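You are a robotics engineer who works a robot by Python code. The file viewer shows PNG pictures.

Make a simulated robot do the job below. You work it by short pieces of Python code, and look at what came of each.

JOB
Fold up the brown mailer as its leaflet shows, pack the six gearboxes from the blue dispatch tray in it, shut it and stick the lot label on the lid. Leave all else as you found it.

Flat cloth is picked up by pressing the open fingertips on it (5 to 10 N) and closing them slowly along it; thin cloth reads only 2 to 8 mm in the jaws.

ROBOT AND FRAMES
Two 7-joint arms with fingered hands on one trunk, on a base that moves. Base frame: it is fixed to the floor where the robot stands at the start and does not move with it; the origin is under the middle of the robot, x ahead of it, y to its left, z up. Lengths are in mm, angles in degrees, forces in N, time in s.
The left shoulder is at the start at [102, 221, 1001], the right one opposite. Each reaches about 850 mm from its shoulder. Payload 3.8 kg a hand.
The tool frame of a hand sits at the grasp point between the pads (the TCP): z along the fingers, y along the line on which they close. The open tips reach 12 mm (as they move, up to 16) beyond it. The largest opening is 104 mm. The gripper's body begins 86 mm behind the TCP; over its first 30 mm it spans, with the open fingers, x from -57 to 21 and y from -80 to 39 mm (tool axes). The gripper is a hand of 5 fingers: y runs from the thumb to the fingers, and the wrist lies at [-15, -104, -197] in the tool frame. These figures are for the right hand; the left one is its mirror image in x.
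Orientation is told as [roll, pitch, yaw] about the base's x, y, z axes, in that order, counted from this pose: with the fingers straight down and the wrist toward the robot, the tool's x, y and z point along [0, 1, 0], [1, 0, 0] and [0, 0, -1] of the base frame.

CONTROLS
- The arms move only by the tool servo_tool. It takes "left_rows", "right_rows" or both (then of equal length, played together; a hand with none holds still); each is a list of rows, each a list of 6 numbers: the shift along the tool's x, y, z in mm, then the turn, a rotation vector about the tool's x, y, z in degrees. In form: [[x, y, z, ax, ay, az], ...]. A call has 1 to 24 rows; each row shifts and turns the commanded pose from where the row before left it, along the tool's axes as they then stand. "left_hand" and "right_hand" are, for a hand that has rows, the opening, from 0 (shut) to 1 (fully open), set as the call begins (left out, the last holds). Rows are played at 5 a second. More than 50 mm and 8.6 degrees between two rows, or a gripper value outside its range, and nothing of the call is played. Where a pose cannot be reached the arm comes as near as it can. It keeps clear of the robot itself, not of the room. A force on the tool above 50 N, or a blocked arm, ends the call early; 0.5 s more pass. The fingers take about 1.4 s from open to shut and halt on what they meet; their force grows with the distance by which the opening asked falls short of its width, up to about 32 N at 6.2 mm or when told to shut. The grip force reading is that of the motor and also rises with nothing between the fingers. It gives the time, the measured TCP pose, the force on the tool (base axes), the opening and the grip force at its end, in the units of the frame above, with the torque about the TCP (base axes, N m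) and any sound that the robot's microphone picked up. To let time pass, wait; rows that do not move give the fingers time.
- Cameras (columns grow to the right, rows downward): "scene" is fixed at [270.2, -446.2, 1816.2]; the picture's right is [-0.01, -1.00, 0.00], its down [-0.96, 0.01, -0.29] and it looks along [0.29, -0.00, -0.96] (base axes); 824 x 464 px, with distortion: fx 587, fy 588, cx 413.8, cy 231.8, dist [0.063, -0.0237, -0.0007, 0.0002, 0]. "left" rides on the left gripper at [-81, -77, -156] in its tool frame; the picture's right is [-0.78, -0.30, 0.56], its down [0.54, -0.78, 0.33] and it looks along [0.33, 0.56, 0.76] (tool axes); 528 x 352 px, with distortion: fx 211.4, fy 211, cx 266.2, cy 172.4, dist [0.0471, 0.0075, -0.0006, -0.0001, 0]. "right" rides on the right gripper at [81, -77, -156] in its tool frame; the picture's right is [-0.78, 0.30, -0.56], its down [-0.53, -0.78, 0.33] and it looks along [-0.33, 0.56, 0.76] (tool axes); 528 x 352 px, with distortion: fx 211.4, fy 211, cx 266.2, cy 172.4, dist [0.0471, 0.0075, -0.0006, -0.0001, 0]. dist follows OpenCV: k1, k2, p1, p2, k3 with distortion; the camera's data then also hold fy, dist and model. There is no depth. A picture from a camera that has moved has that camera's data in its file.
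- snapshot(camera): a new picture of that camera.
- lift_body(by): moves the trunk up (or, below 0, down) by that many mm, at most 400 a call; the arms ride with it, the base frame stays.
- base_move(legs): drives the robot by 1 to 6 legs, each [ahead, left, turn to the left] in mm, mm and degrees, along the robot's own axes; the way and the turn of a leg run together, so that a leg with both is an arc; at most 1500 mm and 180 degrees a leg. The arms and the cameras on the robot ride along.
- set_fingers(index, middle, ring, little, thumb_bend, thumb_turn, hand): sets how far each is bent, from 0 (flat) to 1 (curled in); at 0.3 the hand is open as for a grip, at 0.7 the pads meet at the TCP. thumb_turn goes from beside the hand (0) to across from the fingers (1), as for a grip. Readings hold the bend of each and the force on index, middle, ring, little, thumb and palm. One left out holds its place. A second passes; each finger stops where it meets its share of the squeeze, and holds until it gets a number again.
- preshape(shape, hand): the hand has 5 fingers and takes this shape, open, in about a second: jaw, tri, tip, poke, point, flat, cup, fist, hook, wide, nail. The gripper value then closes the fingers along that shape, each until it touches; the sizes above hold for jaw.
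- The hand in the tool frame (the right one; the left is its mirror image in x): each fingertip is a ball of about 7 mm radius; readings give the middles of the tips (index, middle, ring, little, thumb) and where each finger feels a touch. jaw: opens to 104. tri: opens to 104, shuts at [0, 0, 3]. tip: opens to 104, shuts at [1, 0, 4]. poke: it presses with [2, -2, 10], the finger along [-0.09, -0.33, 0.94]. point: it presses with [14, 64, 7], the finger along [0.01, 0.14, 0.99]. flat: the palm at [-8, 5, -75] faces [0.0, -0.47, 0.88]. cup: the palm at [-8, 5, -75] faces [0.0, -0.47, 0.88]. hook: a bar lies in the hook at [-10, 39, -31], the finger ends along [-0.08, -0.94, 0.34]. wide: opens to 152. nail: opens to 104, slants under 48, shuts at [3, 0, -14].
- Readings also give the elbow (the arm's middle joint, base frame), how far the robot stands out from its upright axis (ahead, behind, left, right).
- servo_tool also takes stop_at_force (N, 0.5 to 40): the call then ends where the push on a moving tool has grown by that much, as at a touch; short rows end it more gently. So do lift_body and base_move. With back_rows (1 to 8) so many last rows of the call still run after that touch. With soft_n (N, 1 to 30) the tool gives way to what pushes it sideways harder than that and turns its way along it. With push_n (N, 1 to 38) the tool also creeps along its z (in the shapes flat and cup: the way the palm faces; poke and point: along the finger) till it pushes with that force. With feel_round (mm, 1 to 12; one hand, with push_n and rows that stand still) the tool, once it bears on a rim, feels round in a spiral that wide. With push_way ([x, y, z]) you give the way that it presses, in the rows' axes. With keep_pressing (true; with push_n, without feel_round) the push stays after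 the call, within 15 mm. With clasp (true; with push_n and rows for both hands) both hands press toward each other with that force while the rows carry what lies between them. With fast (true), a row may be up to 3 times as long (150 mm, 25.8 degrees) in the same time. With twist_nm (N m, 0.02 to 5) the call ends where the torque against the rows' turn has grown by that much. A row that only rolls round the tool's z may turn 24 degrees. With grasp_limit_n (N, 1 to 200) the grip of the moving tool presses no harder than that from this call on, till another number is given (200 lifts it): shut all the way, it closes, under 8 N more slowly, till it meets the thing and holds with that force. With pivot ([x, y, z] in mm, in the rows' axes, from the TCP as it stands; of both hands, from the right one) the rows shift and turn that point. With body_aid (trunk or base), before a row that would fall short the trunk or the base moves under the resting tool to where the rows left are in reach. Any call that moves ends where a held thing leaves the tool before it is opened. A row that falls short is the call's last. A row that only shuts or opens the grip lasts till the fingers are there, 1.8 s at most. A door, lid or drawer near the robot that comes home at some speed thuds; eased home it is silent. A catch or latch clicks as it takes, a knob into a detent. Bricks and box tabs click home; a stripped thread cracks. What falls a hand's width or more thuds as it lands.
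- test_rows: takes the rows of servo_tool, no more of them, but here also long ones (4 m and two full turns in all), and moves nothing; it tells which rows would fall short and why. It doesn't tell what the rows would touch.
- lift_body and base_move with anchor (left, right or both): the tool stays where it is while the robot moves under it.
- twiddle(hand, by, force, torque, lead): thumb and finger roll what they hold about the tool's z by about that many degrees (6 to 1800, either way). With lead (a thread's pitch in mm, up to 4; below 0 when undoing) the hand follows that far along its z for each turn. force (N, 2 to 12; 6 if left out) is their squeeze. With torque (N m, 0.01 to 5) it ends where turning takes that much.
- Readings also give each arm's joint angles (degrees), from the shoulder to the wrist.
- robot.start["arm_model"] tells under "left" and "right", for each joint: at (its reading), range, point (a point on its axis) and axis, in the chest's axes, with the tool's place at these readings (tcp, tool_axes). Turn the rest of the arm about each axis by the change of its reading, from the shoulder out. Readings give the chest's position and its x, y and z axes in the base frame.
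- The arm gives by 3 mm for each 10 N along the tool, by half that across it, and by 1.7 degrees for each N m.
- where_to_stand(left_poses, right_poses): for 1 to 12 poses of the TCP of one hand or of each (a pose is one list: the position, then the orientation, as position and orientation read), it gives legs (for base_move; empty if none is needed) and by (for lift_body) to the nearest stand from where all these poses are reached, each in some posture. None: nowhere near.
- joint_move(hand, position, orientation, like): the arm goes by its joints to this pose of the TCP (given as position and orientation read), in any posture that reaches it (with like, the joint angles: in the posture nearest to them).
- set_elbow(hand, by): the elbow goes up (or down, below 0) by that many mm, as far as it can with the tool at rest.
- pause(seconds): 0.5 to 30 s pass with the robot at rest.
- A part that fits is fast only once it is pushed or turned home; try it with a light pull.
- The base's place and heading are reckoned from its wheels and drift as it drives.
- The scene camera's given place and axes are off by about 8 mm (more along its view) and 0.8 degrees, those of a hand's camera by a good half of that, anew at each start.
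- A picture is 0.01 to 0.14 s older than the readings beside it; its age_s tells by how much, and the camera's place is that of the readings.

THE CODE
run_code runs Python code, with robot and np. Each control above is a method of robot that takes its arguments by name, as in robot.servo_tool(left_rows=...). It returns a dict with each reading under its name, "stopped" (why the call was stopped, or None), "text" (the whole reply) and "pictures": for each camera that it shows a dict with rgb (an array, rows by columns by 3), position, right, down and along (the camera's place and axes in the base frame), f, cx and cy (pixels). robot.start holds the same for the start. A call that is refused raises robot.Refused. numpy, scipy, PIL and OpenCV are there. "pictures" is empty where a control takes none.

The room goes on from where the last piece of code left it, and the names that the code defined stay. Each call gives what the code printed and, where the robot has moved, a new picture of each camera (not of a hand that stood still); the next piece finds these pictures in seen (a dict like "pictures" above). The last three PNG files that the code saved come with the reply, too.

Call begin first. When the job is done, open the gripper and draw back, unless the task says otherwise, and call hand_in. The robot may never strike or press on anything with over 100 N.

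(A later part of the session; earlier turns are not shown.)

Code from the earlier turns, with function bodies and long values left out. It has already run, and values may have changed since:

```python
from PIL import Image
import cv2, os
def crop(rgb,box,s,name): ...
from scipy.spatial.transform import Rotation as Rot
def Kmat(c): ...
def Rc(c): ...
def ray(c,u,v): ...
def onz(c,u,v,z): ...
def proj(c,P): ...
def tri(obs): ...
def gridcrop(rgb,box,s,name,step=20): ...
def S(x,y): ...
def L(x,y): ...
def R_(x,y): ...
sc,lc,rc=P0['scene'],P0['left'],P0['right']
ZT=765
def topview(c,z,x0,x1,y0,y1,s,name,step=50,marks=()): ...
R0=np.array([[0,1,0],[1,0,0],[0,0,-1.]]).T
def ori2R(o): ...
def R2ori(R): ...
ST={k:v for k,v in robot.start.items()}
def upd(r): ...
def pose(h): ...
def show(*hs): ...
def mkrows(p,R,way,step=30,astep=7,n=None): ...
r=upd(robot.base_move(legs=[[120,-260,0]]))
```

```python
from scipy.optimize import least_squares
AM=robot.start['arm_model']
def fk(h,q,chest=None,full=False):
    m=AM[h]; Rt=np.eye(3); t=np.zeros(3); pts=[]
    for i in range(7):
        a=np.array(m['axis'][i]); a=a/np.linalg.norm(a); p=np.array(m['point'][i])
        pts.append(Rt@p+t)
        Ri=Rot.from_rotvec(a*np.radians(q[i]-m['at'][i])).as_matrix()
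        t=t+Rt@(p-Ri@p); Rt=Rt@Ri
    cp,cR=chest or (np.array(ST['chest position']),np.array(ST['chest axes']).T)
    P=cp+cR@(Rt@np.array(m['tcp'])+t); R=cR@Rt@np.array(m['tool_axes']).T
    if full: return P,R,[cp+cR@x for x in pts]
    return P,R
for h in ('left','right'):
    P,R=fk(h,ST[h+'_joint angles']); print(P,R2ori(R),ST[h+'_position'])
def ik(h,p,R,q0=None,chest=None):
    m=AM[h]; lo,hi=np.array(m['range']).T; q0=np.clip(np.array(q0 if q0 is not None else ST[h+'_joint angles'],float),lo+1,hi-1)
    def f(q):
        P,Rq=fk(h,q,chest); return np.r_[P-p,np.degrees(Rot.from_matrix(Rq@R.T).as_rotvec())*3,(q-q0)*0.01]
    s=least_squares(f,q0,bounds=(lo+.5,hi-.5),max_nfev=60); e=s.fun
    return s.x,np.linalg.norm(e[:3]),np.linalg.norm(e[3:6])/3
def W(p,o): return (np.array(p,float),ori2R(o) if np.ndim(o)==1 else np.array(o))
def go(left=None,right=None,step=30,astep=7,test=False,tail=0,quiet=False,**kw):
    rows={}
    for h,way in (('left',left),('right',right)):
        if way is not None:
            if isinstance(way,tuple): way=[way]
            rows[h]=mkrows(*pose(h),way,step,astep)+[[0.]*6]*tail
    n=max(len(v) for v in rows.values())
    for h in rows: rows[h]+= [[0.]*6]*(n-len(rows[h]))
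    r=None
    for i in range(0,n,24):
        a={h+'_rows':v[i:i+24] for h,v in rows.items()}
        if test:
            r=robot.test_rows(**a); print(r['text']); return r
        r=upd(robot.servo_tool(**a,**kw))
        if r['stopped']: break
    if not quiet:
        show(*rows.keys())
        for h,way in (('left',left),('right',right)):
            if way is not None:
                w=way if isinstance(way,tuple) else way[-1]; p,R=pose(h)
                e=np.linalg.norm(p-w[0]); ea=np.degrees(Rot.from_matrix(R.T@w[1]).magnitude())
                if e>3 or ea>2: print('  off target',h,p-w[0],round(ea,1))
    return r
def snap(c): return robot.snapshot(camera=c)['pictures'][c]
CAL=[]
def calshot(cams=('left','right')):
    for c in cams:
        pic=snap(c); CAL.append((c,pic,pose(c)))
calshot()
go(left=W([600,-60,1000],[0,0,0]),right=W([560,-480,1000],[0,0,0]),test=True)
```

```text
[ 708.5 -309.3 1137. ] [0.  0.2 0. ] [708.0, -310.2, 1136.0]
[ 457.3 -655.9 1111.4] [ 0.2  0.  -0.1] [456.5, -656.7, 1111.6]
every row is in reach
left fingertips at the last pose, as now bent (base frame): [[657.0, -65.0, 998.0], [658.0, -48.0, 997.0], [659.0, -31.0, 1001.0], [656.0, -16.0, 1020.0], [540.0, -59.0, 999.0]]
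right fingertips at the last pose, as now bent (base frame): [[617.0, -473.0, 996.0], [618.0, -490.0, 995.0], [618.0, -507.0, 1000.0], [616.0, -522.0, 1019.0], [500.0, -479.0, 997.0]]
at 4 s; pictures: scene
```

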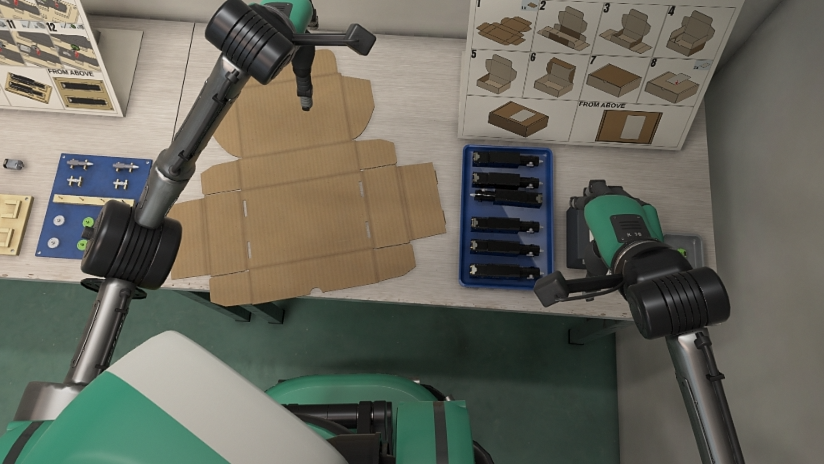

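```python
seq=[(W([600,-60,1000],[0,0,0]),W([560,-480,1000],[0,0,0])),
     (W([560,-40,880],[0,0,0]),W([560,-480,880],[0,0,0])),
     (W([640,-100,880],[0,0,-35]),W([640,-420,880],[0,0,35])),
     (W([560,-80,900],[-15,-20,10]),W([560,-440,900],[15,-20,-10])),
     (W([600,-80,920],[15,15,-20]),W([600,-440,920],[-15,15,20]))]
for a,b in seq:
    go(left=a,right=b,tail=2); calshot()
def sheet(ims,name,cols=3,s=1):
    h,w=ims[0].shape[:2]; rows=(len(ims)+cols-1)//cols
    a=np.zeros((rows*h,cols*w,3),np.uint8)
    for i,im in enumerate(ims): a[i//cols*h:i//cols*h+h,i%cols*w:i%cols*w+w]=im
    if s!=1: a=cv2.resize(a,None,fx=s,fy=s,interpolation=cv2.INTER_CUBIC)
    Image.fromarray(a).save(name)
sheet([c[1]['rgb'] for c in CAL],'cal.png',4)
```

```text
left p [ 600.7  -57.7 1000.5] o [-0.1  0.1  0. ] F [-1.2 -0.3 -0.9] w 103.5 ff [0.0, 0.0, 0.0, 0.0, 0.1, 0.0] q [77, 64, -50, 129, 62, -92, 56]
right p [ 559.8 -478.5  998.6] o [ 0.1  0.1 -0.1] F [ 0.1 -0.7 -0.5] w 103.5 ff [0.0, 0.0, 0.0, 0.0, 0.0, 0.0] q [58, 66, -28, 137, 62, -97, 54]
left p [559.  -40.3 879. ] o [-0.1  0.1  0. ] F [-0.1 -0.8  0. ] w 103.5 ff [0.0, 0.0, 0.0, 0.0, 0.0, 0.1] q [59, 77, -56, 139, 47, -74, 63]
right p [ 558.5 -480.2  880.9] o [-0.3 -0.3  0. ] F [ 0.   0.4 -0.4] w 103.5 ff [0.1, 0.1, 0.1, 0.0, 0.1, 0.1] q [39, 72, -35, 139, 44, -78, 58]
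left p [ 640.9 -101.   881.1] o [  0.1  -0.5 -34.9] F [ 0.5  0.  -0.1] w 103.5 ff [0.1, 0.0, 0.0, 0.0, 0.1, 0.1] q [67, 60, -59, 115, 66, -62, 17]
right p [ 640.5 -421.2  880.9] o [ 0.2 -0.2 35.1] F [ 0.7  0.1 -0.4] w 103.5 ff [0.0, 0.0, 0.0, 0.0, 0.1, 0.0] q [52, 53, -41, 114, 62, -70, 11]
TXT: left hand out of reach, approached as far as the arm can: row 6 (row 6: joint 4 at its end (1 is at the shoulder); short by 7.0 mm and 3.0 degrees)
TXT: right hand out of reach, approached as far as the arm can: row 6 (row 6: joint 4 at its end (1 is at the shoulder); short by 5.0 mm and 3.0 degrees)
left p [576.3 -83.  896.4] o [ -9.9 -16.7  -0.6] F [-0.3  0.1 -0.1] w 103.5 ff [0.0, 0.0, 0.0, 0.1, 0.0, 0.0] q [50, 78, -55, 144, 24, -59, 79]
right p [ 576.9 -435.9  894.1] o [ 10.6 -16.9  -0.5] F [ 1.   0.3 -0.5] w 103.5 ff [0.0, 0.0, 0.0, 0.0, 0.0, 0.0] q [25, 72, -30, 144, 24, -62, 71]
  off target left [16.3 -3.  -3.6] 10.7
  off target right [16.9  4.1 -5.9] 9.6
left p [600.4 -81.6 920.6] o [ 14.9  14.8 -20.1] F [-1.2  0.2  0.8] w 103.5 ff [0.0, 0.0, 0.1, 0.0, 0.0, 0.0] q [76, 51, -60, 120, 57, -97, 32]
right p [ 598.2 -439.9  921.4] o [-15.1  15.3  20.1] F [ 0.4  0.7 -0.8] w 103.5 ff [0.0, 0.0, 0.0, 0.0, 0.0, 0.1] q [64, 45, -46, 120, 50, -104, 26]
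at 15 s; pictures: scene, right, left
```

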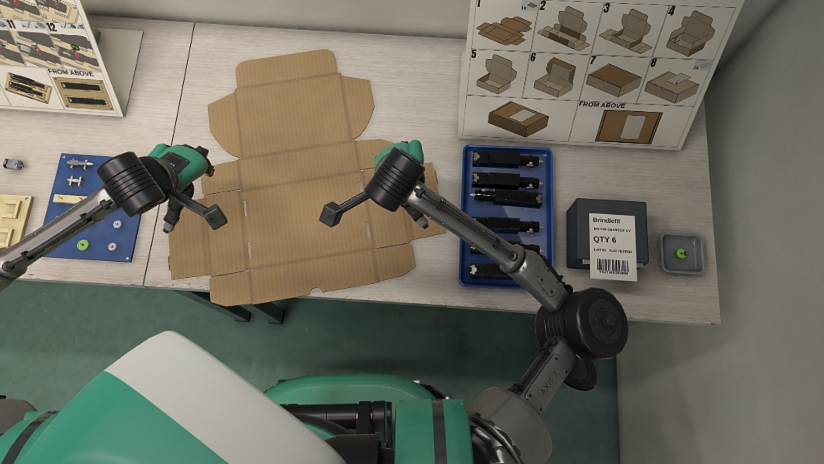

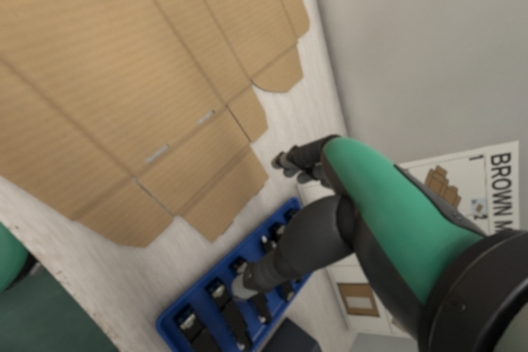

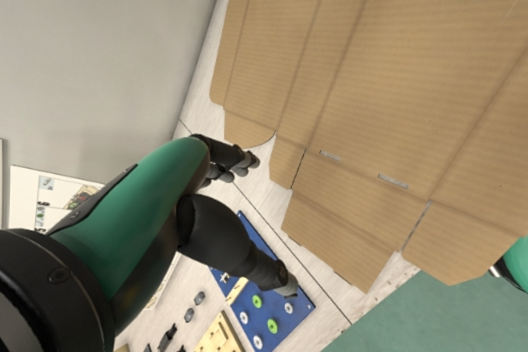

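```python
def patch(c,P,half,s=2):
    xs=P[0]-np.arange(-half*s,half*s+1)/s; ys=P[1]-np.arange(-half*s,half*s+1)/s
    X,Y=np.meshgrid(xs,ys,indexing='ij'); Q=np.stack([X.ravel(),Y.ravel(),np.full(X.size,P[2])],1)
    q=(Q-c['position'])@Rc(c)
    if (q[:,2]<=10).any(): return None
    a=q[:,0]/q[:,2]; b=q[:,1]/q[:,2]; k1,k2,p1,p2,k3=c['dist']; r2=a*a+b*b
    f=1+k1*r2+k2*r2*r2; u=(a*f+2*p1*a*b+p2*(r2+2*a*a))*c['f']+c['cx']; v=(b*f+p1*(r2+2*b*b)+2*p2*a*b)*c['fy']+c['cy']
    h,w=c['rgb'].shape[:2]; mid=len(u)//2
    if not(8<u[mid]<w-8 and 8<v[mid]<h-8): return None
    im=cv2.remap(c['rgb'],u.reshape(X.shape).astype(np.float32),v.reshape(X.shape).astype(np.float32),cv2.INTER_CUBIC).astype(np.float32)
    return im[...,2]
feats=[onz(sc,*S(*q),ZT) for q in [(380,714),(397,880),(845,636),(872,798),(880,201),(232,300),(87,998),(69,703),(1185,810),(1130,530),(219,665),(240,985),(1040,850),(985,540),(358,515),(815,441),(342,240),(763,178),(203,575),(975,452),(1063,943),(898,305),(243,406),(362,640),(848,562),(393,962)]]
OBS=[]
for ci,(h,c,ps) in enumerate(CAL):
    n=0
    for fi,F in enumerate(feats):
        T=patch(sc,F,22); I=patch(c,F,22+22)
        if I is None: continue
        I=cv2.GaussianBlur(I,(0,0),1.5)
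        m=cv2.matchTemplate(I,T,cv2.TM_CCOEFF_NORMED); _,mx,_,loc=cv2.minMaxLoc(m)
        if mx<0.85 or min(loc)==0 or max(loc)==m.shape[0]-1: continue
        x,y=loc; dx=(m[y,x-1]-m[y,x+1])/(2*(m[y,x-1]-2*m[y,x]+m[y,x+1])); dy=(m[y-1,x]-m[y+1,x])/(2*(m[y-1,x]-2*m[y,x]+m[y+1,x]))
        Pm=F+np.array([-(y+dy-44)/2,-(x+dx-44)/2,0]); OBS.append((ci,fi,proj(c,Pm)[0],Pm-F)); n+=1
    print(ci,h,n,np.median([o[3] for o in OBS if o[0]==ci],0) if n else '')
def corr(c,x):
    c=dict(c); R=Rc(c); c['position']=c['position']+R@x[:3]; R=R@Rot.from_rotvec(np.radians(x[3:6])).as_matrix()
    c['right'],c['down'],c['along']=R.T; return c
fuv=[proj(sc,F)[0] for F in feats]
def res(x):
    s=corr(sc,x[:6]); Fs=[onz(s,*uv,x[18]) for uv in fuv]
    cs=[corr(c,x[6:12] if h=='left' else x[12:18]) for h,c,ps in CAL]
    r=[proj(cs[ci],Fs[fi])[0]-uv for ci,fi,uv,_ in OBS]
    return np.r_[np.ravel(r),x[:3]/15,x[3:6]/1.0,x[6:9]/4,x[9:12]/.5,x[12:15]/4,x[15:18]/.5]
x0=np.zeros(19); x0[18]=ZT
s=least_squares(res,x0,loss='soft_l1',f_scale=0.7); np.set_printoptions(precision=2); print(s.x, np.sqrt(np.mean(s.fun[:-18]**2)), np.median(abs(s.fun[:-18]))); XC=s.x.copy(); np.set_printoptions(precision=1)
```

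```text
0 left 14 [-11.6   9.9   0. ]
1 right 12 [-10.    3.9   0. ]
2 left 15 [-5.8  7.4  0. ]
3 right 12 [-9.   0.3  0. ]
4 left 10 [1.3 6.7 0. ]
5 right 12 [-3.8  0.4  0. ]
6 left 9 [ 1.5 -7.6  0. ]
7 right 9 [-2.5  1.7  0. ]
8 left 11 [3.5 5.4 0. ]
9 right 15 [-2.9  1.1  0. ]
10 left 9 [-2.3 11.3  0. ]
11 right 12 [-6.  -2.7  0. ]
[ -1.23  -5.72  -5.3   -0.7   -0.21   0.24   2.38  -1.75   1.78  -0.06   0.25  -0.29  -1.88  -2.44   1.98   0.27  -0.1    0.21 778.73] 0.620051973072184 0.24039890842909983
at 15 s; pictures: none, as the robot has not moved
```

```python
r=upd(robot.preshape(shape='poke',hand='left')); print(ST['left_fingertips'],ST['left_bend'])
r=upd(robot.preshape(shape='nail',hand='right')); print(ST['right_fingertips'],ST['right_bend'])
go(left=W([630,-200,830],[0,0,-20]),right=W([620,-520,950],[0,0,20]),tail=2)
r=go(left=W([630,-200,765],[0,0,-20]),step=3,stop_at_force=3)
print(r['text'])
```

```text
[[-1.7, 6.1, 5.1], [9.1, -2.5, -45.8], [25.6, -7.1, -52.0], [39.0, -9.2, -55.3], [-10.7, 1.6, -38.5]] [0.67, 0.92, 0.93, 0.92, 1.0, 0.94]
[[0.2, 57.3, 2.2], [-8.6, -3.8, -42.0], [-25.1, -7.2, -52.1], [-36.4, -8.6, -55.0], [0.3, -58.7, 1.5]] [0.31, 0.9, 0.93, 0.92, 0.33, 0.97]
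left p [ 631.  -198.3  829.1] o [ -0.1   0.1 -20.1] F [-0.4  0.2  0.2] w 0.0 ff [0.0, 0.1, 0.1, 0.0, 0.0, 0.0] q [62, 41, -65, 115, 38, -74, 47]
right p [ 622.  -520.6  951. ] o [-0.1 -0.4 20.1] F [-0.1  0.5  0.3] w 97.6 ff [0.1, 0.1, 0.0, 0.0, 0.1, 0.1] q [46, 68, -24, 120, 69, -75, 19]
STOPPED: stopped in row 15 (left hand): the force on the tool changed by as much as was asked; the commanded pose now lies on the row's line, as far along as the tool got
left p [ 629.7 -200.4  793.4] o [ -0.1   0.  -20.1] F [-1.3  0.5  1.7] w 0.0 ff [1.7, 0.0, 0.0, 0.1, 0.0, 0.0] q [60, 41, -67, 112, 34, -69, 48]
  off target left [-0.3 -0.4 28.4] 0.1
time_s: 23.0
left_position: [629.7, -200.4, 793.4]
left_orientation: [-0.1, 0.0, -20.1]
left_force: [-1.3, 0.5, 1.7]
left_torque: [-0.01, 0.02, 0.03]
left_width: 0.0
left_gripper_force: 0.0
left_shape: poke
left_bend: [0.71, 0.93, 0.95, 0.96, 1.0, 1.0]
left_finger forces: [1.7, 0.0, 0.0, 0.1, 0.0, 0.0]
left_fingertips: [[-2.5, -1.4, 3.6], [9.5, -3.5, -46.8], [24.9, -6.8, -55.8], [36.8, -9.3, -62.0], [-5.9, -3.6, -40.8]]
left_touch: [[-5.2, 2.1, 10.6], -, -, -, -]
left_joint angles: [59.9, 40.9, -67.4, 112.4, 34.3, -69.2, 47.7]
left_elbow: [371.7, 133.5, 974.0]
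right_position: [621.8, -520.7, 950.9]
right_orientation: [-0.1, -0.4, 20.1]
right_force: [-0.2, 0.1, 0.8]
right_torque: [-0.03, -0.02, 0.0]
right_width: 97.6
right_gripper_force: 0.1
right_shape: nail
right_bend: [0.31, 0.93, 0.95, 0.96, 0.3, 0.97]
right_finger forces: [0.0, 0.0, 0.0, 0.1, 0.0, 0.0]
right_fingertips: [[0.2, 57.3, 2.2], [-9.5, -4.4, -47.2], [-25.0, -7.2, -55.1], [-36.3, -8.9, -61.0], [0.3, -59.7, 2.1]]
right_joint angles: [45.9, 68.5, -24.3, 120.4, 68.9, -74.7, 19.1]
right_elbow: [270.8, -745.2, 1039.3]
left joints allow a turn about the tool's z of: [200.0, -130.0]
trunk travel left (down, up): [-199.0, 257.0]
robot x, y, heading: [120.3, -256.9, 0.2]
stands out: [567.0, 378.0, 463.0, 566.0]
chest position: [141.5, -256.8, 1125.9]
chest axes: [[0.985, -0.0018, -0.1728], [0.0018, 1.0, 0.0001], [0.1728, -0.0004, 0.985]]
stopped in row 15 (left hand): the force on the tool changed by as much as was asked; the commanded pose now lies on the row's line, as far along as the tool got
at 23 s; pictures: scene, right, left
```

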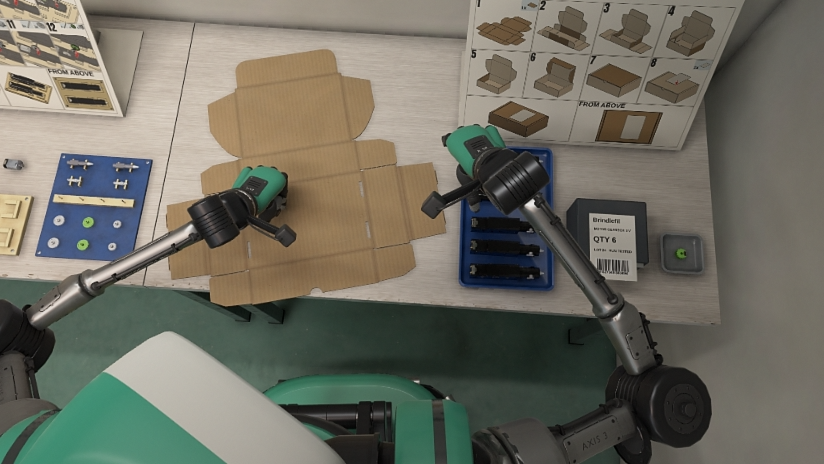

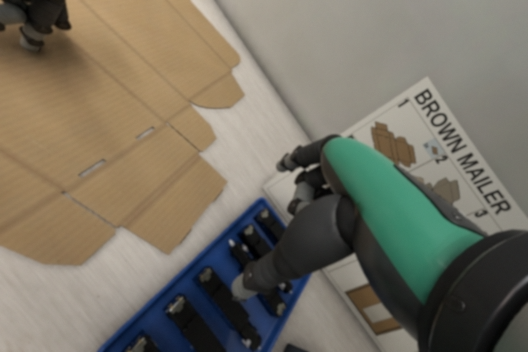

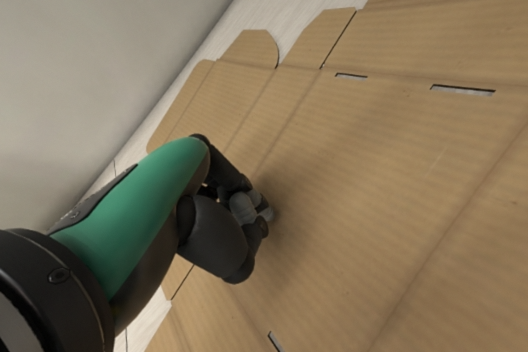

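```python
ZB=782.6
def res2(x): return res(np.r_[x,ZB])
s=least_squares(res2,XC[:18],loss='soft_l1',f_scale=0.7); XC=s.x.copy(); print(np.round(XC,2).tolist(),np.median(abs(s.fun[:-18])))
XS=XC[:6].copy()
def cam(name,c=None):
    c=c or snap(name); return corr(c,{'scene':XS,'left':XC[6:12],'right':XC[12:18]}[name])
SC0=cam('scene',sc)
go(left=W([630,-200,820],[0,0,-20]),quiet=True)
go(left=W([760,-20,820],[0,0,-20]),tail=1)
r=go(left=W([760,-20,770],[0,0,-20]),step=3,stop_at_force=3); print(ST['left_touch'],ST['left_fingertips'])
go(left=W([760,-20,850],[0,0,-20]),tail=1)
Q={'baseBL':(362,640),'baseBR':(848,562),'baseFL':(393,962),'baseFR':(897,876),'frontL':(408,1098),'frontR':(917,1005),'backL':(358,517),'backR':(820,441),'lidL':(342,236),'lidR':(763,174),'sideLF':(87,998),'sideLB':(69,703),'sideRF':(1185,810),'sideRB':(1130,530)}
PQ={k:onz(SC0,*S(*q),ZB) for k,q in Q.items()}
C0=(PQ['baseBL']+PQ['baseBR']+PQ['baseFL']+PQ['baseFR'])/4
d=(PQ['sideRF']-PQ['sideLF'])+(PQ['sideRB']-PQ['sideLB']); TH0=np.degrees(np.arctan2(d[0],-d[1])); print(C0,TH0)
def boxview(c,C,th,z,u0,u1,v0,v1,s,name,step=20):
    us=np.arange(u1,u0,-1/s); vs=np.arange(v1,v0,-1/s); U,V=np.meshgrid(us,vs,indexing='ij'); t=np.radians(th)
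    P=np.stack([C[0]+U.ravel()*np.cos(t)-V.ravel()*np.sin(t),C[1]+U.ravel()*np.sin(t)+V.ravel()*np.cos(t),np.full(U.size,z)],1)
    q=(P-c['position'])@Rc(c); a=q[:,0]/q[:,2]; b=q[:,1]/q[:,2]; k1,k2,p1,p2,k3=c['dist']; r2=a*a+b*b
    f=1+k1*r2+k2*r2*r2; u=(a*f+2*p1*a*b+p2*(r2+2*a*a))*c['f']+c['cx']; v=(b*f+p1*(r2+2*b*b)+2*p2*a*b)*c['fy']+c['cy']; u[q[:,2]<=0]=-10
    im=cv2.remap(c['rgb'],u.reshape(U.shape).astype(np.float32),v.reshape(U.shape).astype(np.float32),cv2.INTER_CUBIC); ov=im.copy()
    xs=range(int(np.ceil(u0/step))*step,u1,step); ys=range(int(np.ceil(v0/step))*step,v1,step)
    for x in xs: r=int(round((u1-x)*s)); cv2.line(ov,(0,r),(im.shape[1],r),(0,255,255),1)
    for y in ys: r=int(round((v1-y)*s)); cv2.line(ov,(r,0),(r,im.shape[0]),(0,255,255),1)
    im=cv2.addWeighted(ov,.22,im,.78,0)
    for x in xs: cv2.putText(im,str(x),(2,int((u1-x)*s)-2),0,0.4,(255,0,0),1)
    for y in ys: cv2.putText(im,str(y),(int((v1-y)*s)+2,12),0,0.4,(255,0,0),1)
    if name: Image.fromarray(im).save(name)
    return im
boxview(SC0,C0,TH0,ZB,-160,360,-270,270,2.5,'bv.png');
```

```text
[-0.2, -4.84, -3.89, -0.62, -0.3, 0.21, 1.68, -2.86, -1.02, -0.1, 0.16, -0.28, -0.34, -3.24, 0.21, 0.33, -0.2, 0.24] 0.30866867434792766
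left p [760.5 -20.4 821.3] o [  0.1   0.3 -19.8] F [0.3 0.  1.2] w 0.0 ff [0.0, 0.0, 0.0, 0.0, 0.1, 0.0] q [67, 48, -59, 84, 61, -56, 12]
STOPPED: stopped in row 13 (left hand): the force on the tool changed by as much as was asked; the commanded pose now lies on the row's line, as far along as the tool got
left p [759.9 -21.3 789.7] o [  0.    0.2 -19.9] F [-0.6 -0.3  1.2] w 0.0 ff [1.3, 0.1, 0.1, 0.0, 0.1, 0.1] q [64, 47, -59, 82, 60, -53, 11]
  off target left [-0.1 -1.3 19.7] 0.2
[[-5.0, 1.0, 10.2], None, None, None, None] [[-2.7, -1.8, 1.9], [9.5, -3.5, -46.8], [24.9, -6.8, -55.8], [36.8, -9.3, -62.0], [-5.5, -4.2, -40.8]]
left p [760.4 -20.5 850.5] o [  0.2  -0.2 -19.9] F [0.1 0.5 0.4] w 0.0 ff [0.0, 0.1, 0.0, 0.0, 0.0, 0.0] q [68, 49, -57, 86, 62, -60, 11]
[ 606.  -245.4  782.6] 9.117742673884075
at 33 s; pictures: scene, left, bv.png
```

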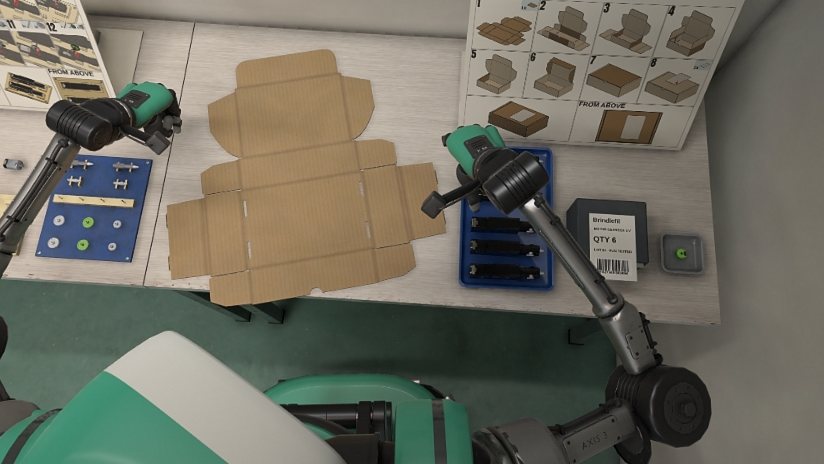

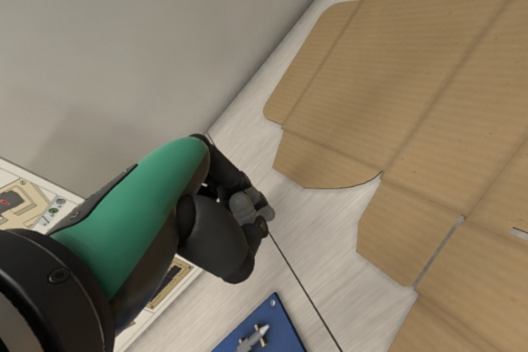

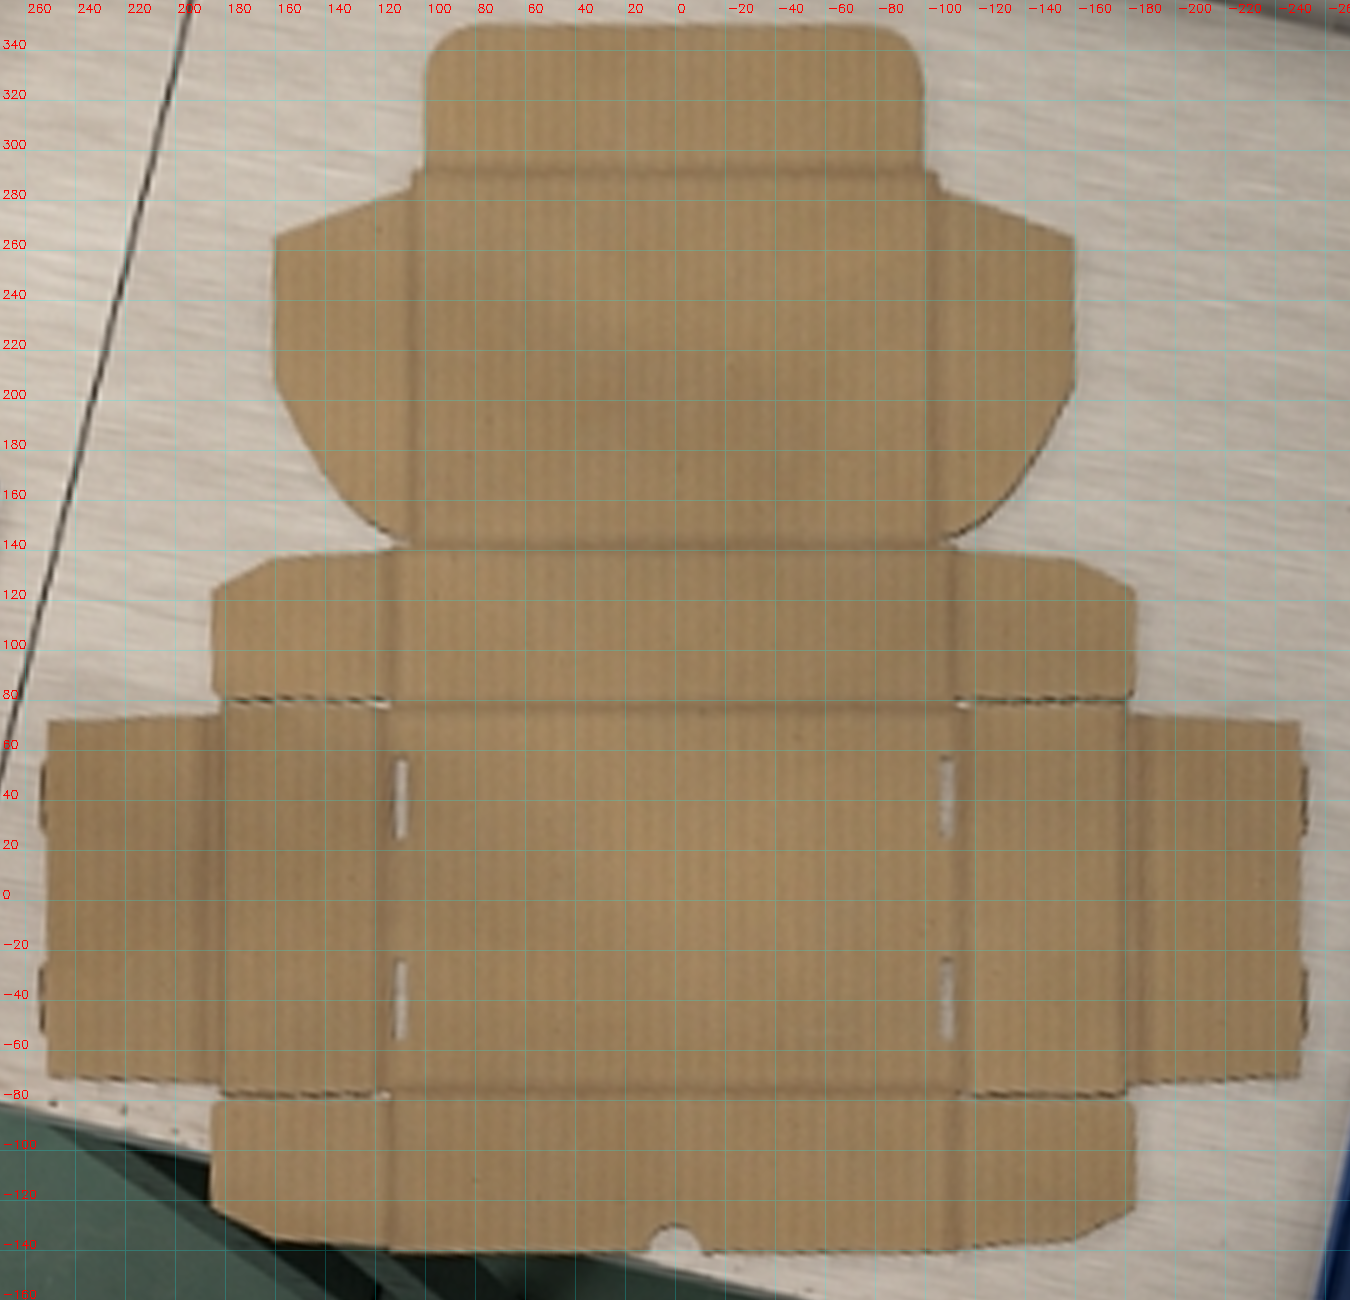

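```python
ZT=779.5
go(left=W([640,-110,860],[0,0,-20]),right=W([680,-300,930],[0,0,15]),right_hand=0.35,tail=4)
print(ST['right_fingertips'],ST['right_bend'])
c=cam('left'); p,R=pose('right'); print(proj(c,[p+R@np.array(t) for t in ST['right_fingertips']]))
crop(c['rgb'],(264,0,528,176),5,'l.png')
crop(snap('right')['rgb'],(180,100,400,320),5,'r.png')
```

```text
left p [ 639.6 -108.6  859.5] o [ -0.2  -0.1 -20.4] F [0.4 0.2 0.8] w 0.0 ff [0.1, 0.1, 0.0, 0.0, 0.0, 0.0] q [63, 57, -58, 118, 51, -68, 37]
right p [ 680.7 -299.9  930.9] o [-0.1 -0.1 15. ] F [-0.3 -0.1 -0.4] w 35.8 ff [0.0, 0.1, 0.1, 0.0, 0.0, 0.0] q [67, 26, -50, 105, 38, -91, 40]
[[1.5, 25.0, -14.3], [-9.5, -4.4, -47.2], [-25.0, -7.2, -55.1], [-37.5, -8.7, -60.7], [0.7, -26.4, -14.7]] [0.67, 0.93, 0.95, 0.96, 0.46, 1.0]
[[ 315.3  -93.2]
 [ 365.3 -289.6]
 [ 398.4 -421.7]
 [ 432.8 -559.8]
 [ 410.6 -156.9]]
at 38 s; pictures: scene, right, left, l.png, r.png
```

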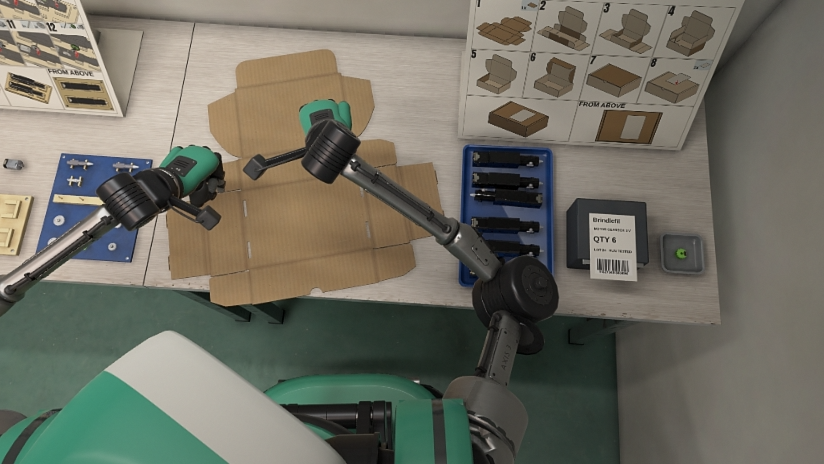

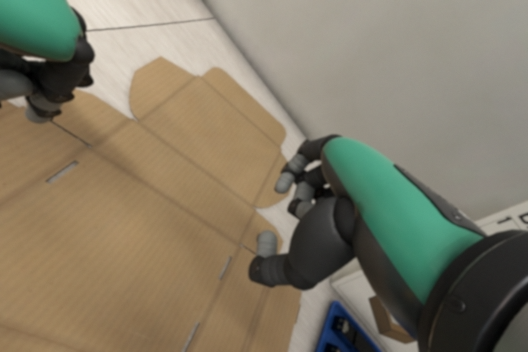

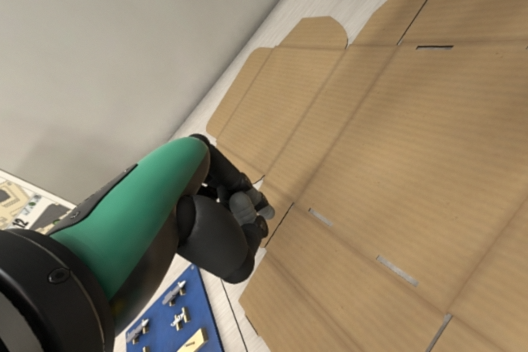

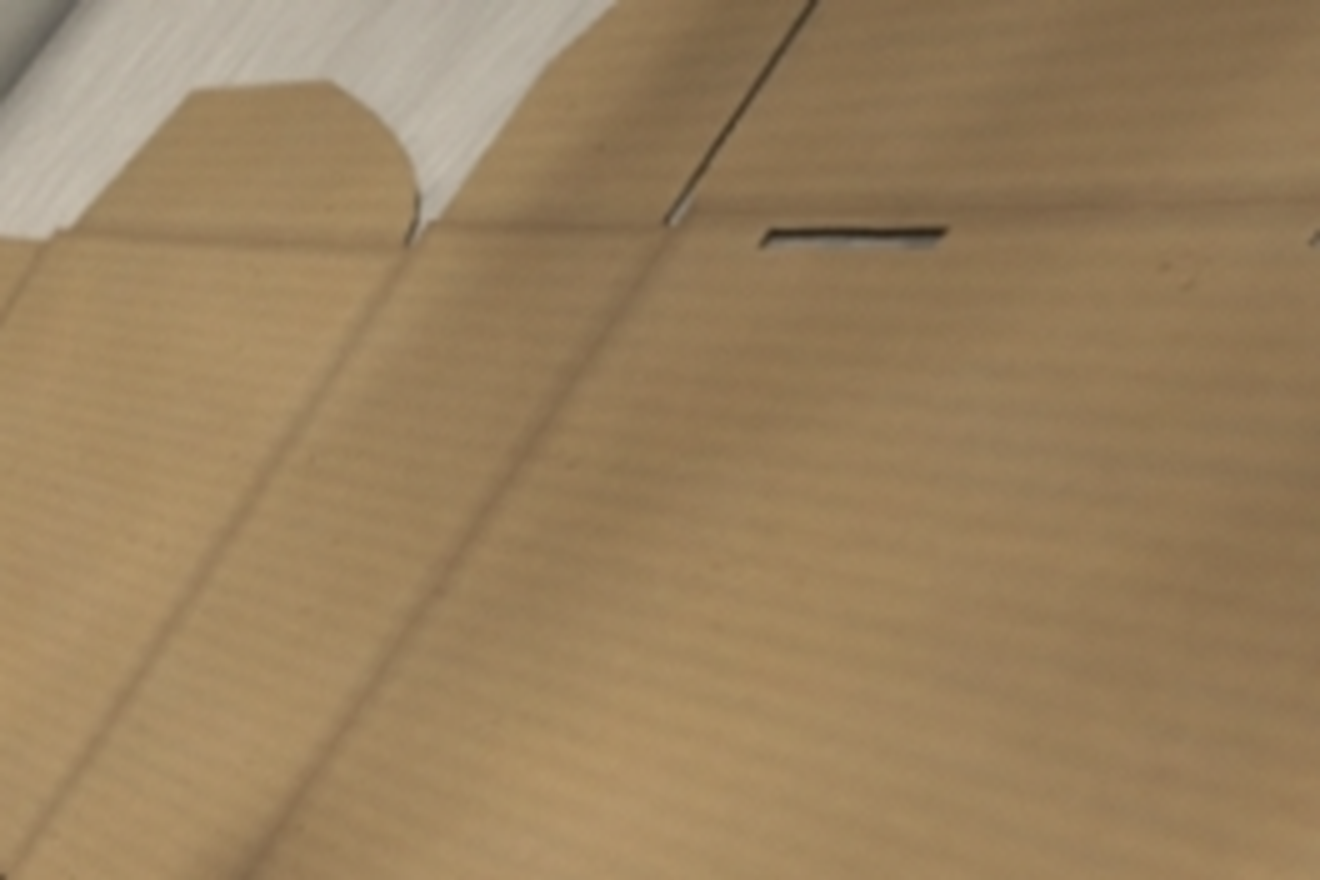

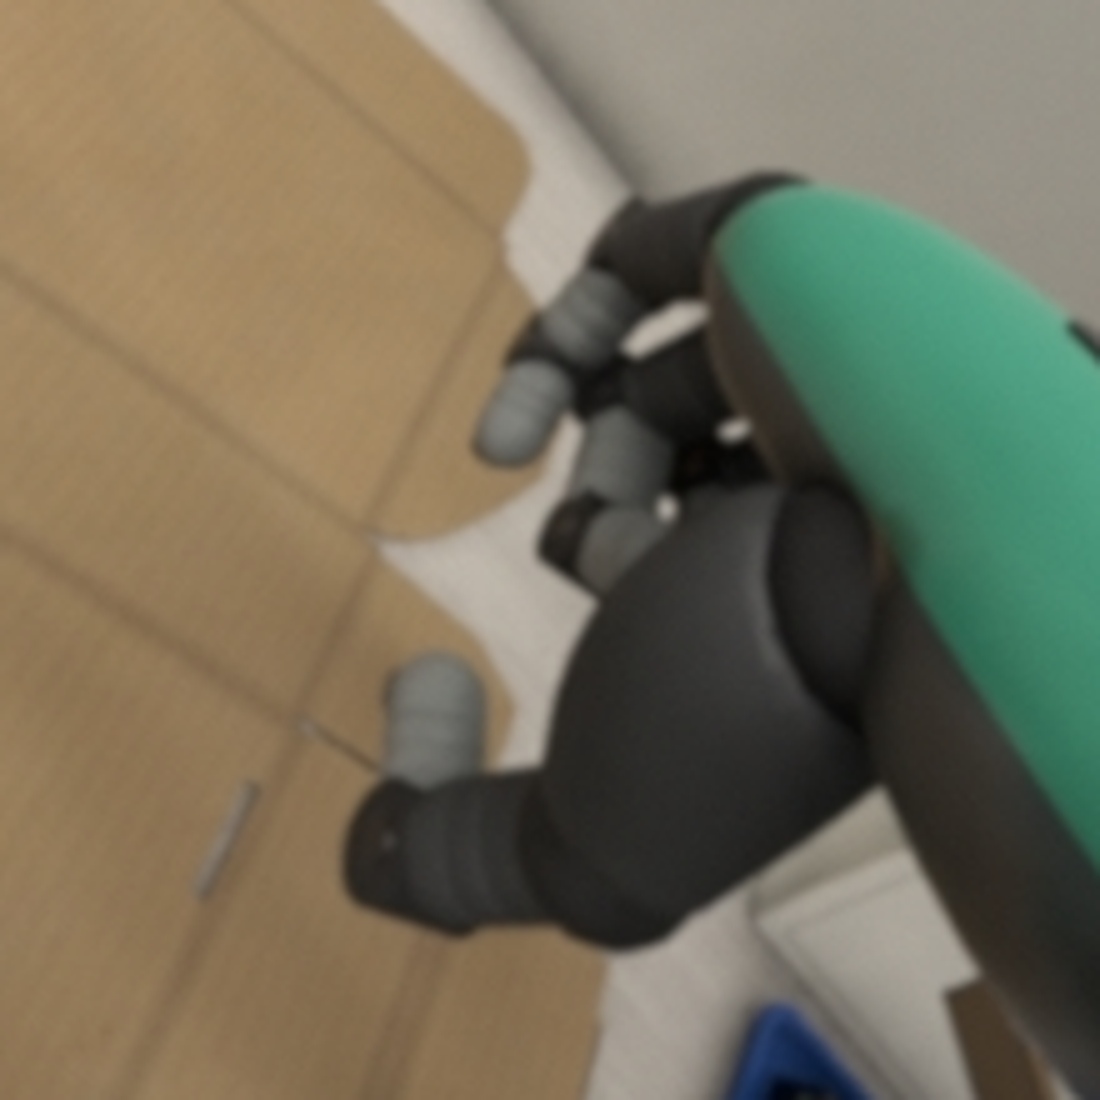

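```python
go(left=W([700,-90,840],[0,0,-15]),right=W([660,-290,850],[45,0,0]),tail=2)
c=cam('left'); p,R=pose('right'); uv=proj(c,[p+R@np.array(t) for t in ST['right_fingertips']]); print(uv)
m=uv[[0,4]].mean(0).astype(int)
crop(c['rgb'],(m[0]-90,max(0,m[1]-90),m[0]+90,m[1]+60),7,'l.png')
```

```text
left p [698.4 -88.6 839.1] o [  0.1   0.2 -14.7] F [-0.1  0.1 -0.9] w 0.0 ff [0.0, 0.1, 0.2, 0.0, 0.0, 0.0] q [64, 50, -59, 104, 48, -66, 35]
right p [ 659.2 -289.1  850.5] o [45.2 -0.1 -0.2] F [0.2 0.2 0. ] w 35.8 ff [0.0, 0.0, 0.0, 0.1, 0.1, 0.0] q [32, 34, -33, 111, 45, -53, 56]
[[ 517.6  -32.8]
 [ 794.5 -216.6]
 [ 899.3 -282.2]
 [ 980.3 -332.2]
 [ 716.4  -48.7]]
at 40 s; pictures: scene, right, left, l.png
```

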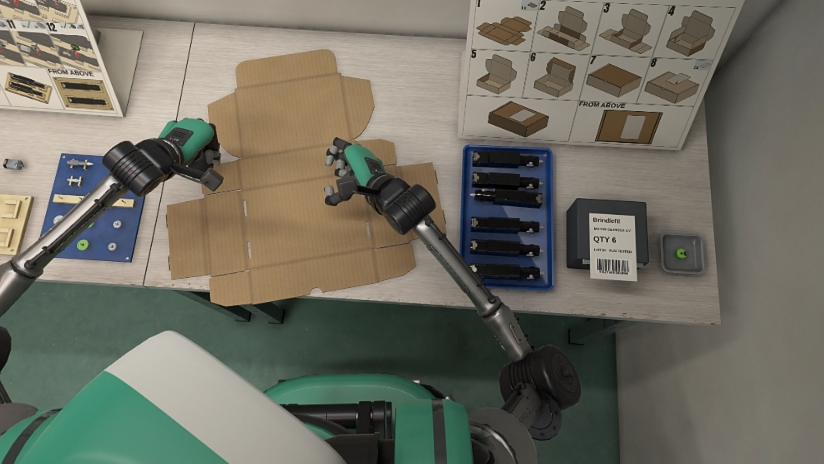

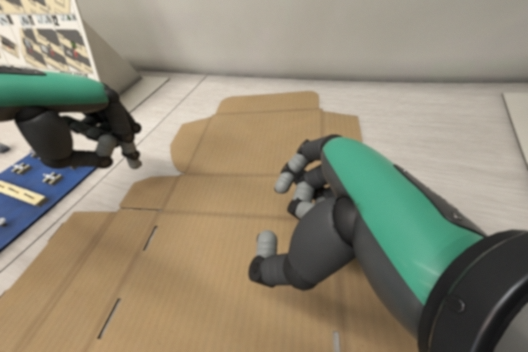

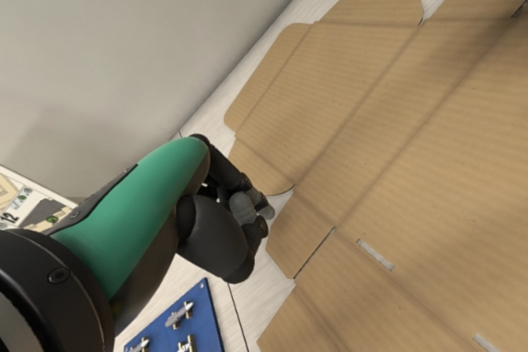

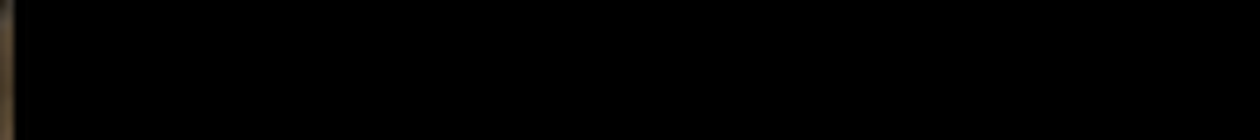

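```python
def camat(h,p,R):
    c0=[c for c in CAL if c[0]==h][1]; pic=cam(h,c0[1]); p0,R0_=c0[2]
    c=dict(pic); T=R@R0_.T; c['position']=p+T@(pic['position']-p0)
    for k in('right','down','along'): c[k]=T@pic[k]
    return c
p,R=pose('right'); tips=[p+R@np.array(t) for t in ST['right_fingertips']]
for w in [W([680,-160,840],[0,0,-60]),W([670,-190,830],[0,0,-70]),W([620,-200,830],[-20,0,-50]),W([600,-220,830],[-30,0,-50])]:
    c=camat('left',*w); print(proj(c,tips)[[0,4]].tolist(),np.linalg.norm(c['position']-p),ik('left',*w))
go(left=W([670,-190,830],[0,0,-70]),tail=2)
c=cam('left'); uv=proj(c,tips); m=uv[[0,4]].mean(0).astype(int)
crop(c['rgb'],(m[0]-90,max(0,m[1]-90),m[0]+90,m[1]+60),7,'l.png')
```

```text
[[267.22227283209446, 73.40359293174409], [315.22474074045726, 53.18314186593474]] 232.02265642450809 (array([ 64.1,  41.3, -55.2,  94. ,  75.8, -64.8, -19.3]), np.float64(0.0015351866188489179), np.float64(0.0013598918411797678))
[[234.35605477816677, 102.80450836618375], [277.7405314385003, 79.69218357867344]] 220.0513329372516 (array([ 63.7,  36.4, -55.3,  90.8,  78.4, -67.3, -29. ]), np.float64(0.0018219795044688116), np.float64(0.0015319880275368916))
[[236.76921427676453, 100.75020285848947], [281.2285076356337, 104.47503244386444]] 231.96711712078587 (array([ 56.5,  41.9, -51.8,  99.1,  81.9, -64.1,  -2.6]), np.float64(0.0011348202952663833), np.float64(0.00114503953216799))
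[[217.2703033939351, 109.1144058651693], [261.6105905857341, 119.07640309669935]] 231.35567656332276 (array([ 52.4,  39.2, -48.3,  97.2,  87.7, -65.8,  -2.4]), np.float64(0.0011802560141589806), np.float64(0.0012015556031979868))
left p [ 669.3 -192.8  831. ] o [  0.1  -0.2 -70.1] F [-0.1  0.6  0.2] w 0.0 ff [0.1, 0.0, 0.0, 0.0, 0.1, 0.1] q [68, 38, -62, 91, 82, -63, -28]
  off target left [-0.7 -2.8  1. ] 0.2
at 43 s; pictures: scene, left, l.png
```

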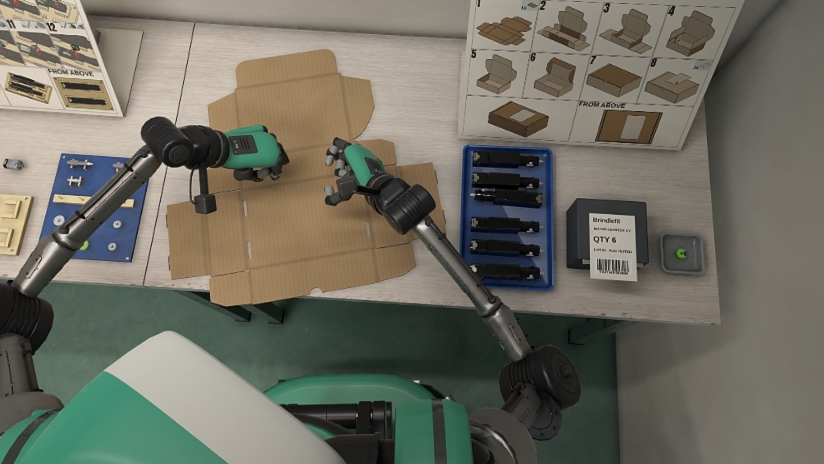

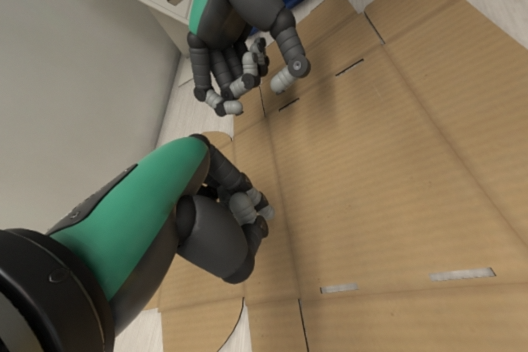

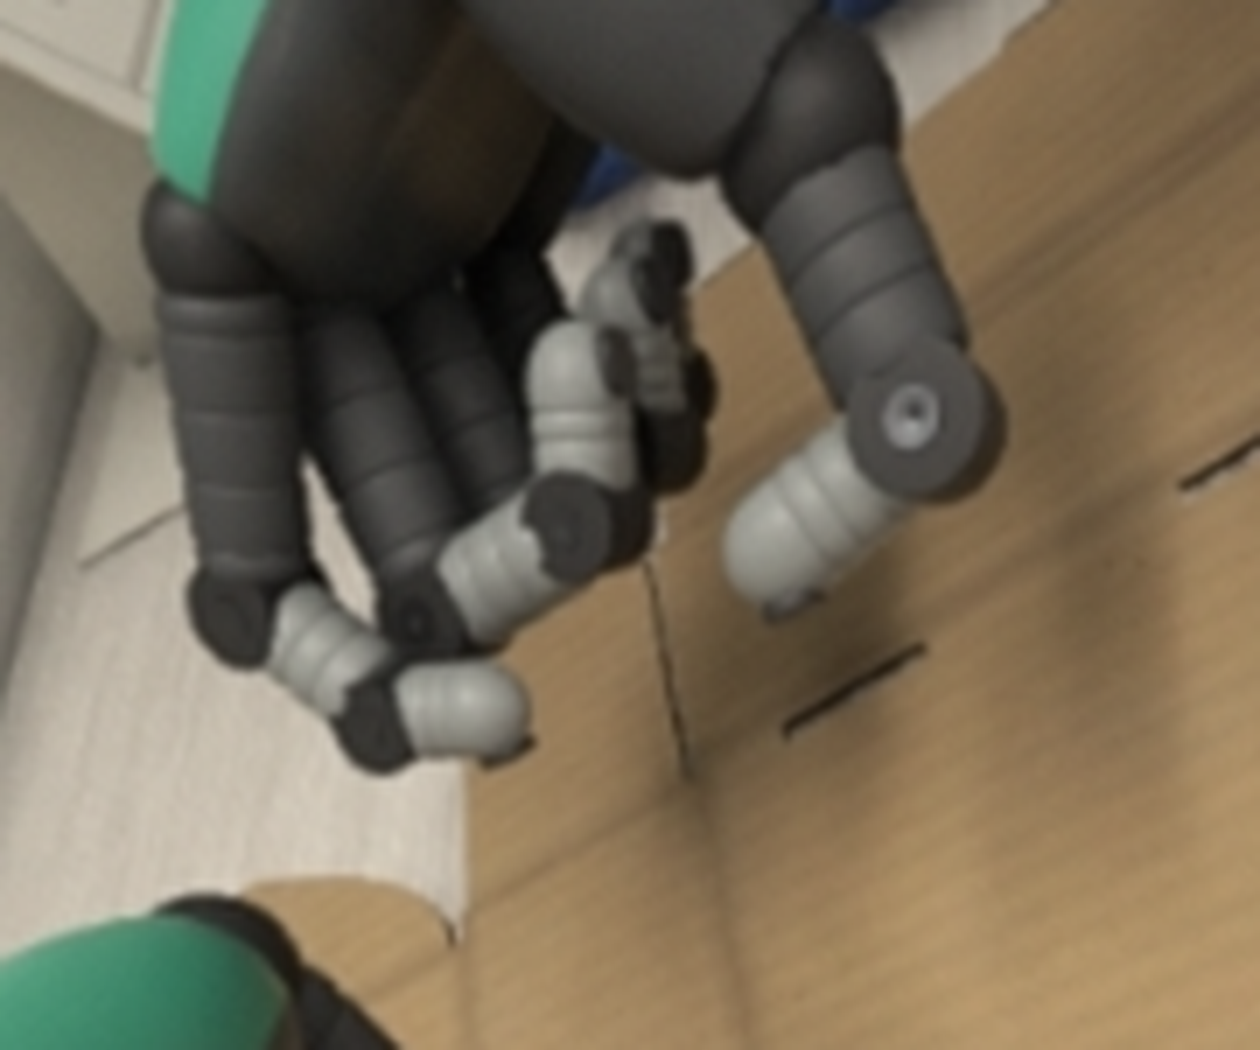

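```python
BC=C0.copy(); BTH=TH0
def B(u,v,h):
    t=np.radians(BTH); return np.array([BC[0]+u*np.cos(t)-v*np.sin(t),BC[1]+u*np.sin(t)+v*np.cos(t),ZT+h])
def toB(P):
    t=np.radians(BTH); d=np.array(P)-BC; return np.array([d[0]*np.cos(t)+d[1]*np.sin(t),-d[0]*np.sin(t)+d[1]*np.cos(t),P[2]-ZT])
def BO(roll,pitch,yaw): return ori2R([roll,pitch,yaw+BTH])
def T(off,uvh,o):
    R=BO(*o) if np.ndim(o)==1 else o
    return (B(*uvh)-R@np.array(off,float),R)
def tipsB(h):
    p,R=pose(h); return np.array([toB(p+R@np.array(t)) for t in ST[h+'_fingertips']])
def FB(h):
    t=np.radians(BTH); f=ST[h+'_force']; return np.array([f[0]*np.cos(t)+f[1]*np.sin(t),-f[0]*np.sin(t)+f[1]*np.cos(t),f[2]])
def shape(h,s,wait=1.0):
    upd(robot.preshape(shape=s,hand=h)); upd(robot.pause(seconds=wait)); print(h,s,ST[h+'_fingertips'])
go(left=W([600,-60,900],[0,0,-20]),right=W([640,-330,880],[0,0,40]),tail=1)
shape('left','point'); shape('right','poke')
PK={'right':np.array([2.5,-1.5,3.]),'left':np.array([-2.5,-1.5,3.])}
PT={'left':np.array(ST['left_fingertips'][0])}; PT['right']=PT['left']*[-1,1,1]
go(right=T(PK['right'],(-5,-40,30),(0,0,70)),test=True)
go(left=[T(PT['left'],(-170,100,60),(0,-50,-15)),T(PT['left'],(-150,100,-15),(0,-50,-15)),T(PT['left'],(-50,80,50),(0,-30,-15))],test=True,step=50,astep=8)
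for q in [(100,1050),(620,1072),(1200,1108)]: print(toB(onz(SC0,*S(*q),ZT)))
```

```text
left p [600.6 -58.9 900.5] o [ -0.1  -0.2 -19.8] F [ 0.2  0.4 -0.3] w 0.0 ff [0.0, 0.0, 0.1, 0.0, 0.1, 0.0] q [63, 71, -54, 128, 60, -66, 36]
right p [ 640.3 -329.   876.8] o [ 0.   0.1 40.1] F [ 0.4 -0.5 -0.7] w 35.8 ff [0.0, 0.0, 0.0, 0.0, 0.0, 0.0] q [57, 39, -47, 112, 54, -76, 14]
  off target right [ 0.3  1.  -3.2] 0.1
left point [[-13.6, 58.7, 3.3], [9.4, -7.0, -57.8], [25.2, -9.4, -63.2], [36.8, -10.0, -66.8], [-17.3, 30.6, -27.4]]
right poke [[1.9, 0.9, 2.7], [-9.1, -4.2, -47.0], [-24.8, -6.4, -54.1], [-38.4, -9.4, -61.5], [5.9, -3.1, -41.3]]
every row is in reach
right fingertips at the last pose, as now bent (base frame): [[608.0, -285.0, 811.0], [618.0, -292.0, 861.0], [633.0, -298.0, 869.0], [646.0, -302.0, 875.0], [604.0, -288.0, 855.0]]
left hand would fall short: row 2, 3, 4, 5, 6, 7 (row 2: joint 4 at its end (1 is at the shoulder); short by 17.0 mm and 3.0 degrees; the last pose is in reach with the trunk moved by 50.0 mm; with body_aid the robot looks for a place from which the rows are in reach)
left fingertips at the last pose, as now bent (base frame): [[544.0, -173.0, 830.0], [459.0, -142.0, 850.0], [456.0, -126.0, 853.0], [455.0, -114.0, 857.0], [505.0, -174.0, 842.0]]
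[-94.4 247.1   0. ]
[-145.1   21.3    0. ]
[-206.2 -230.9    0. ]
at 50 s; pictures: scene, right, left
```

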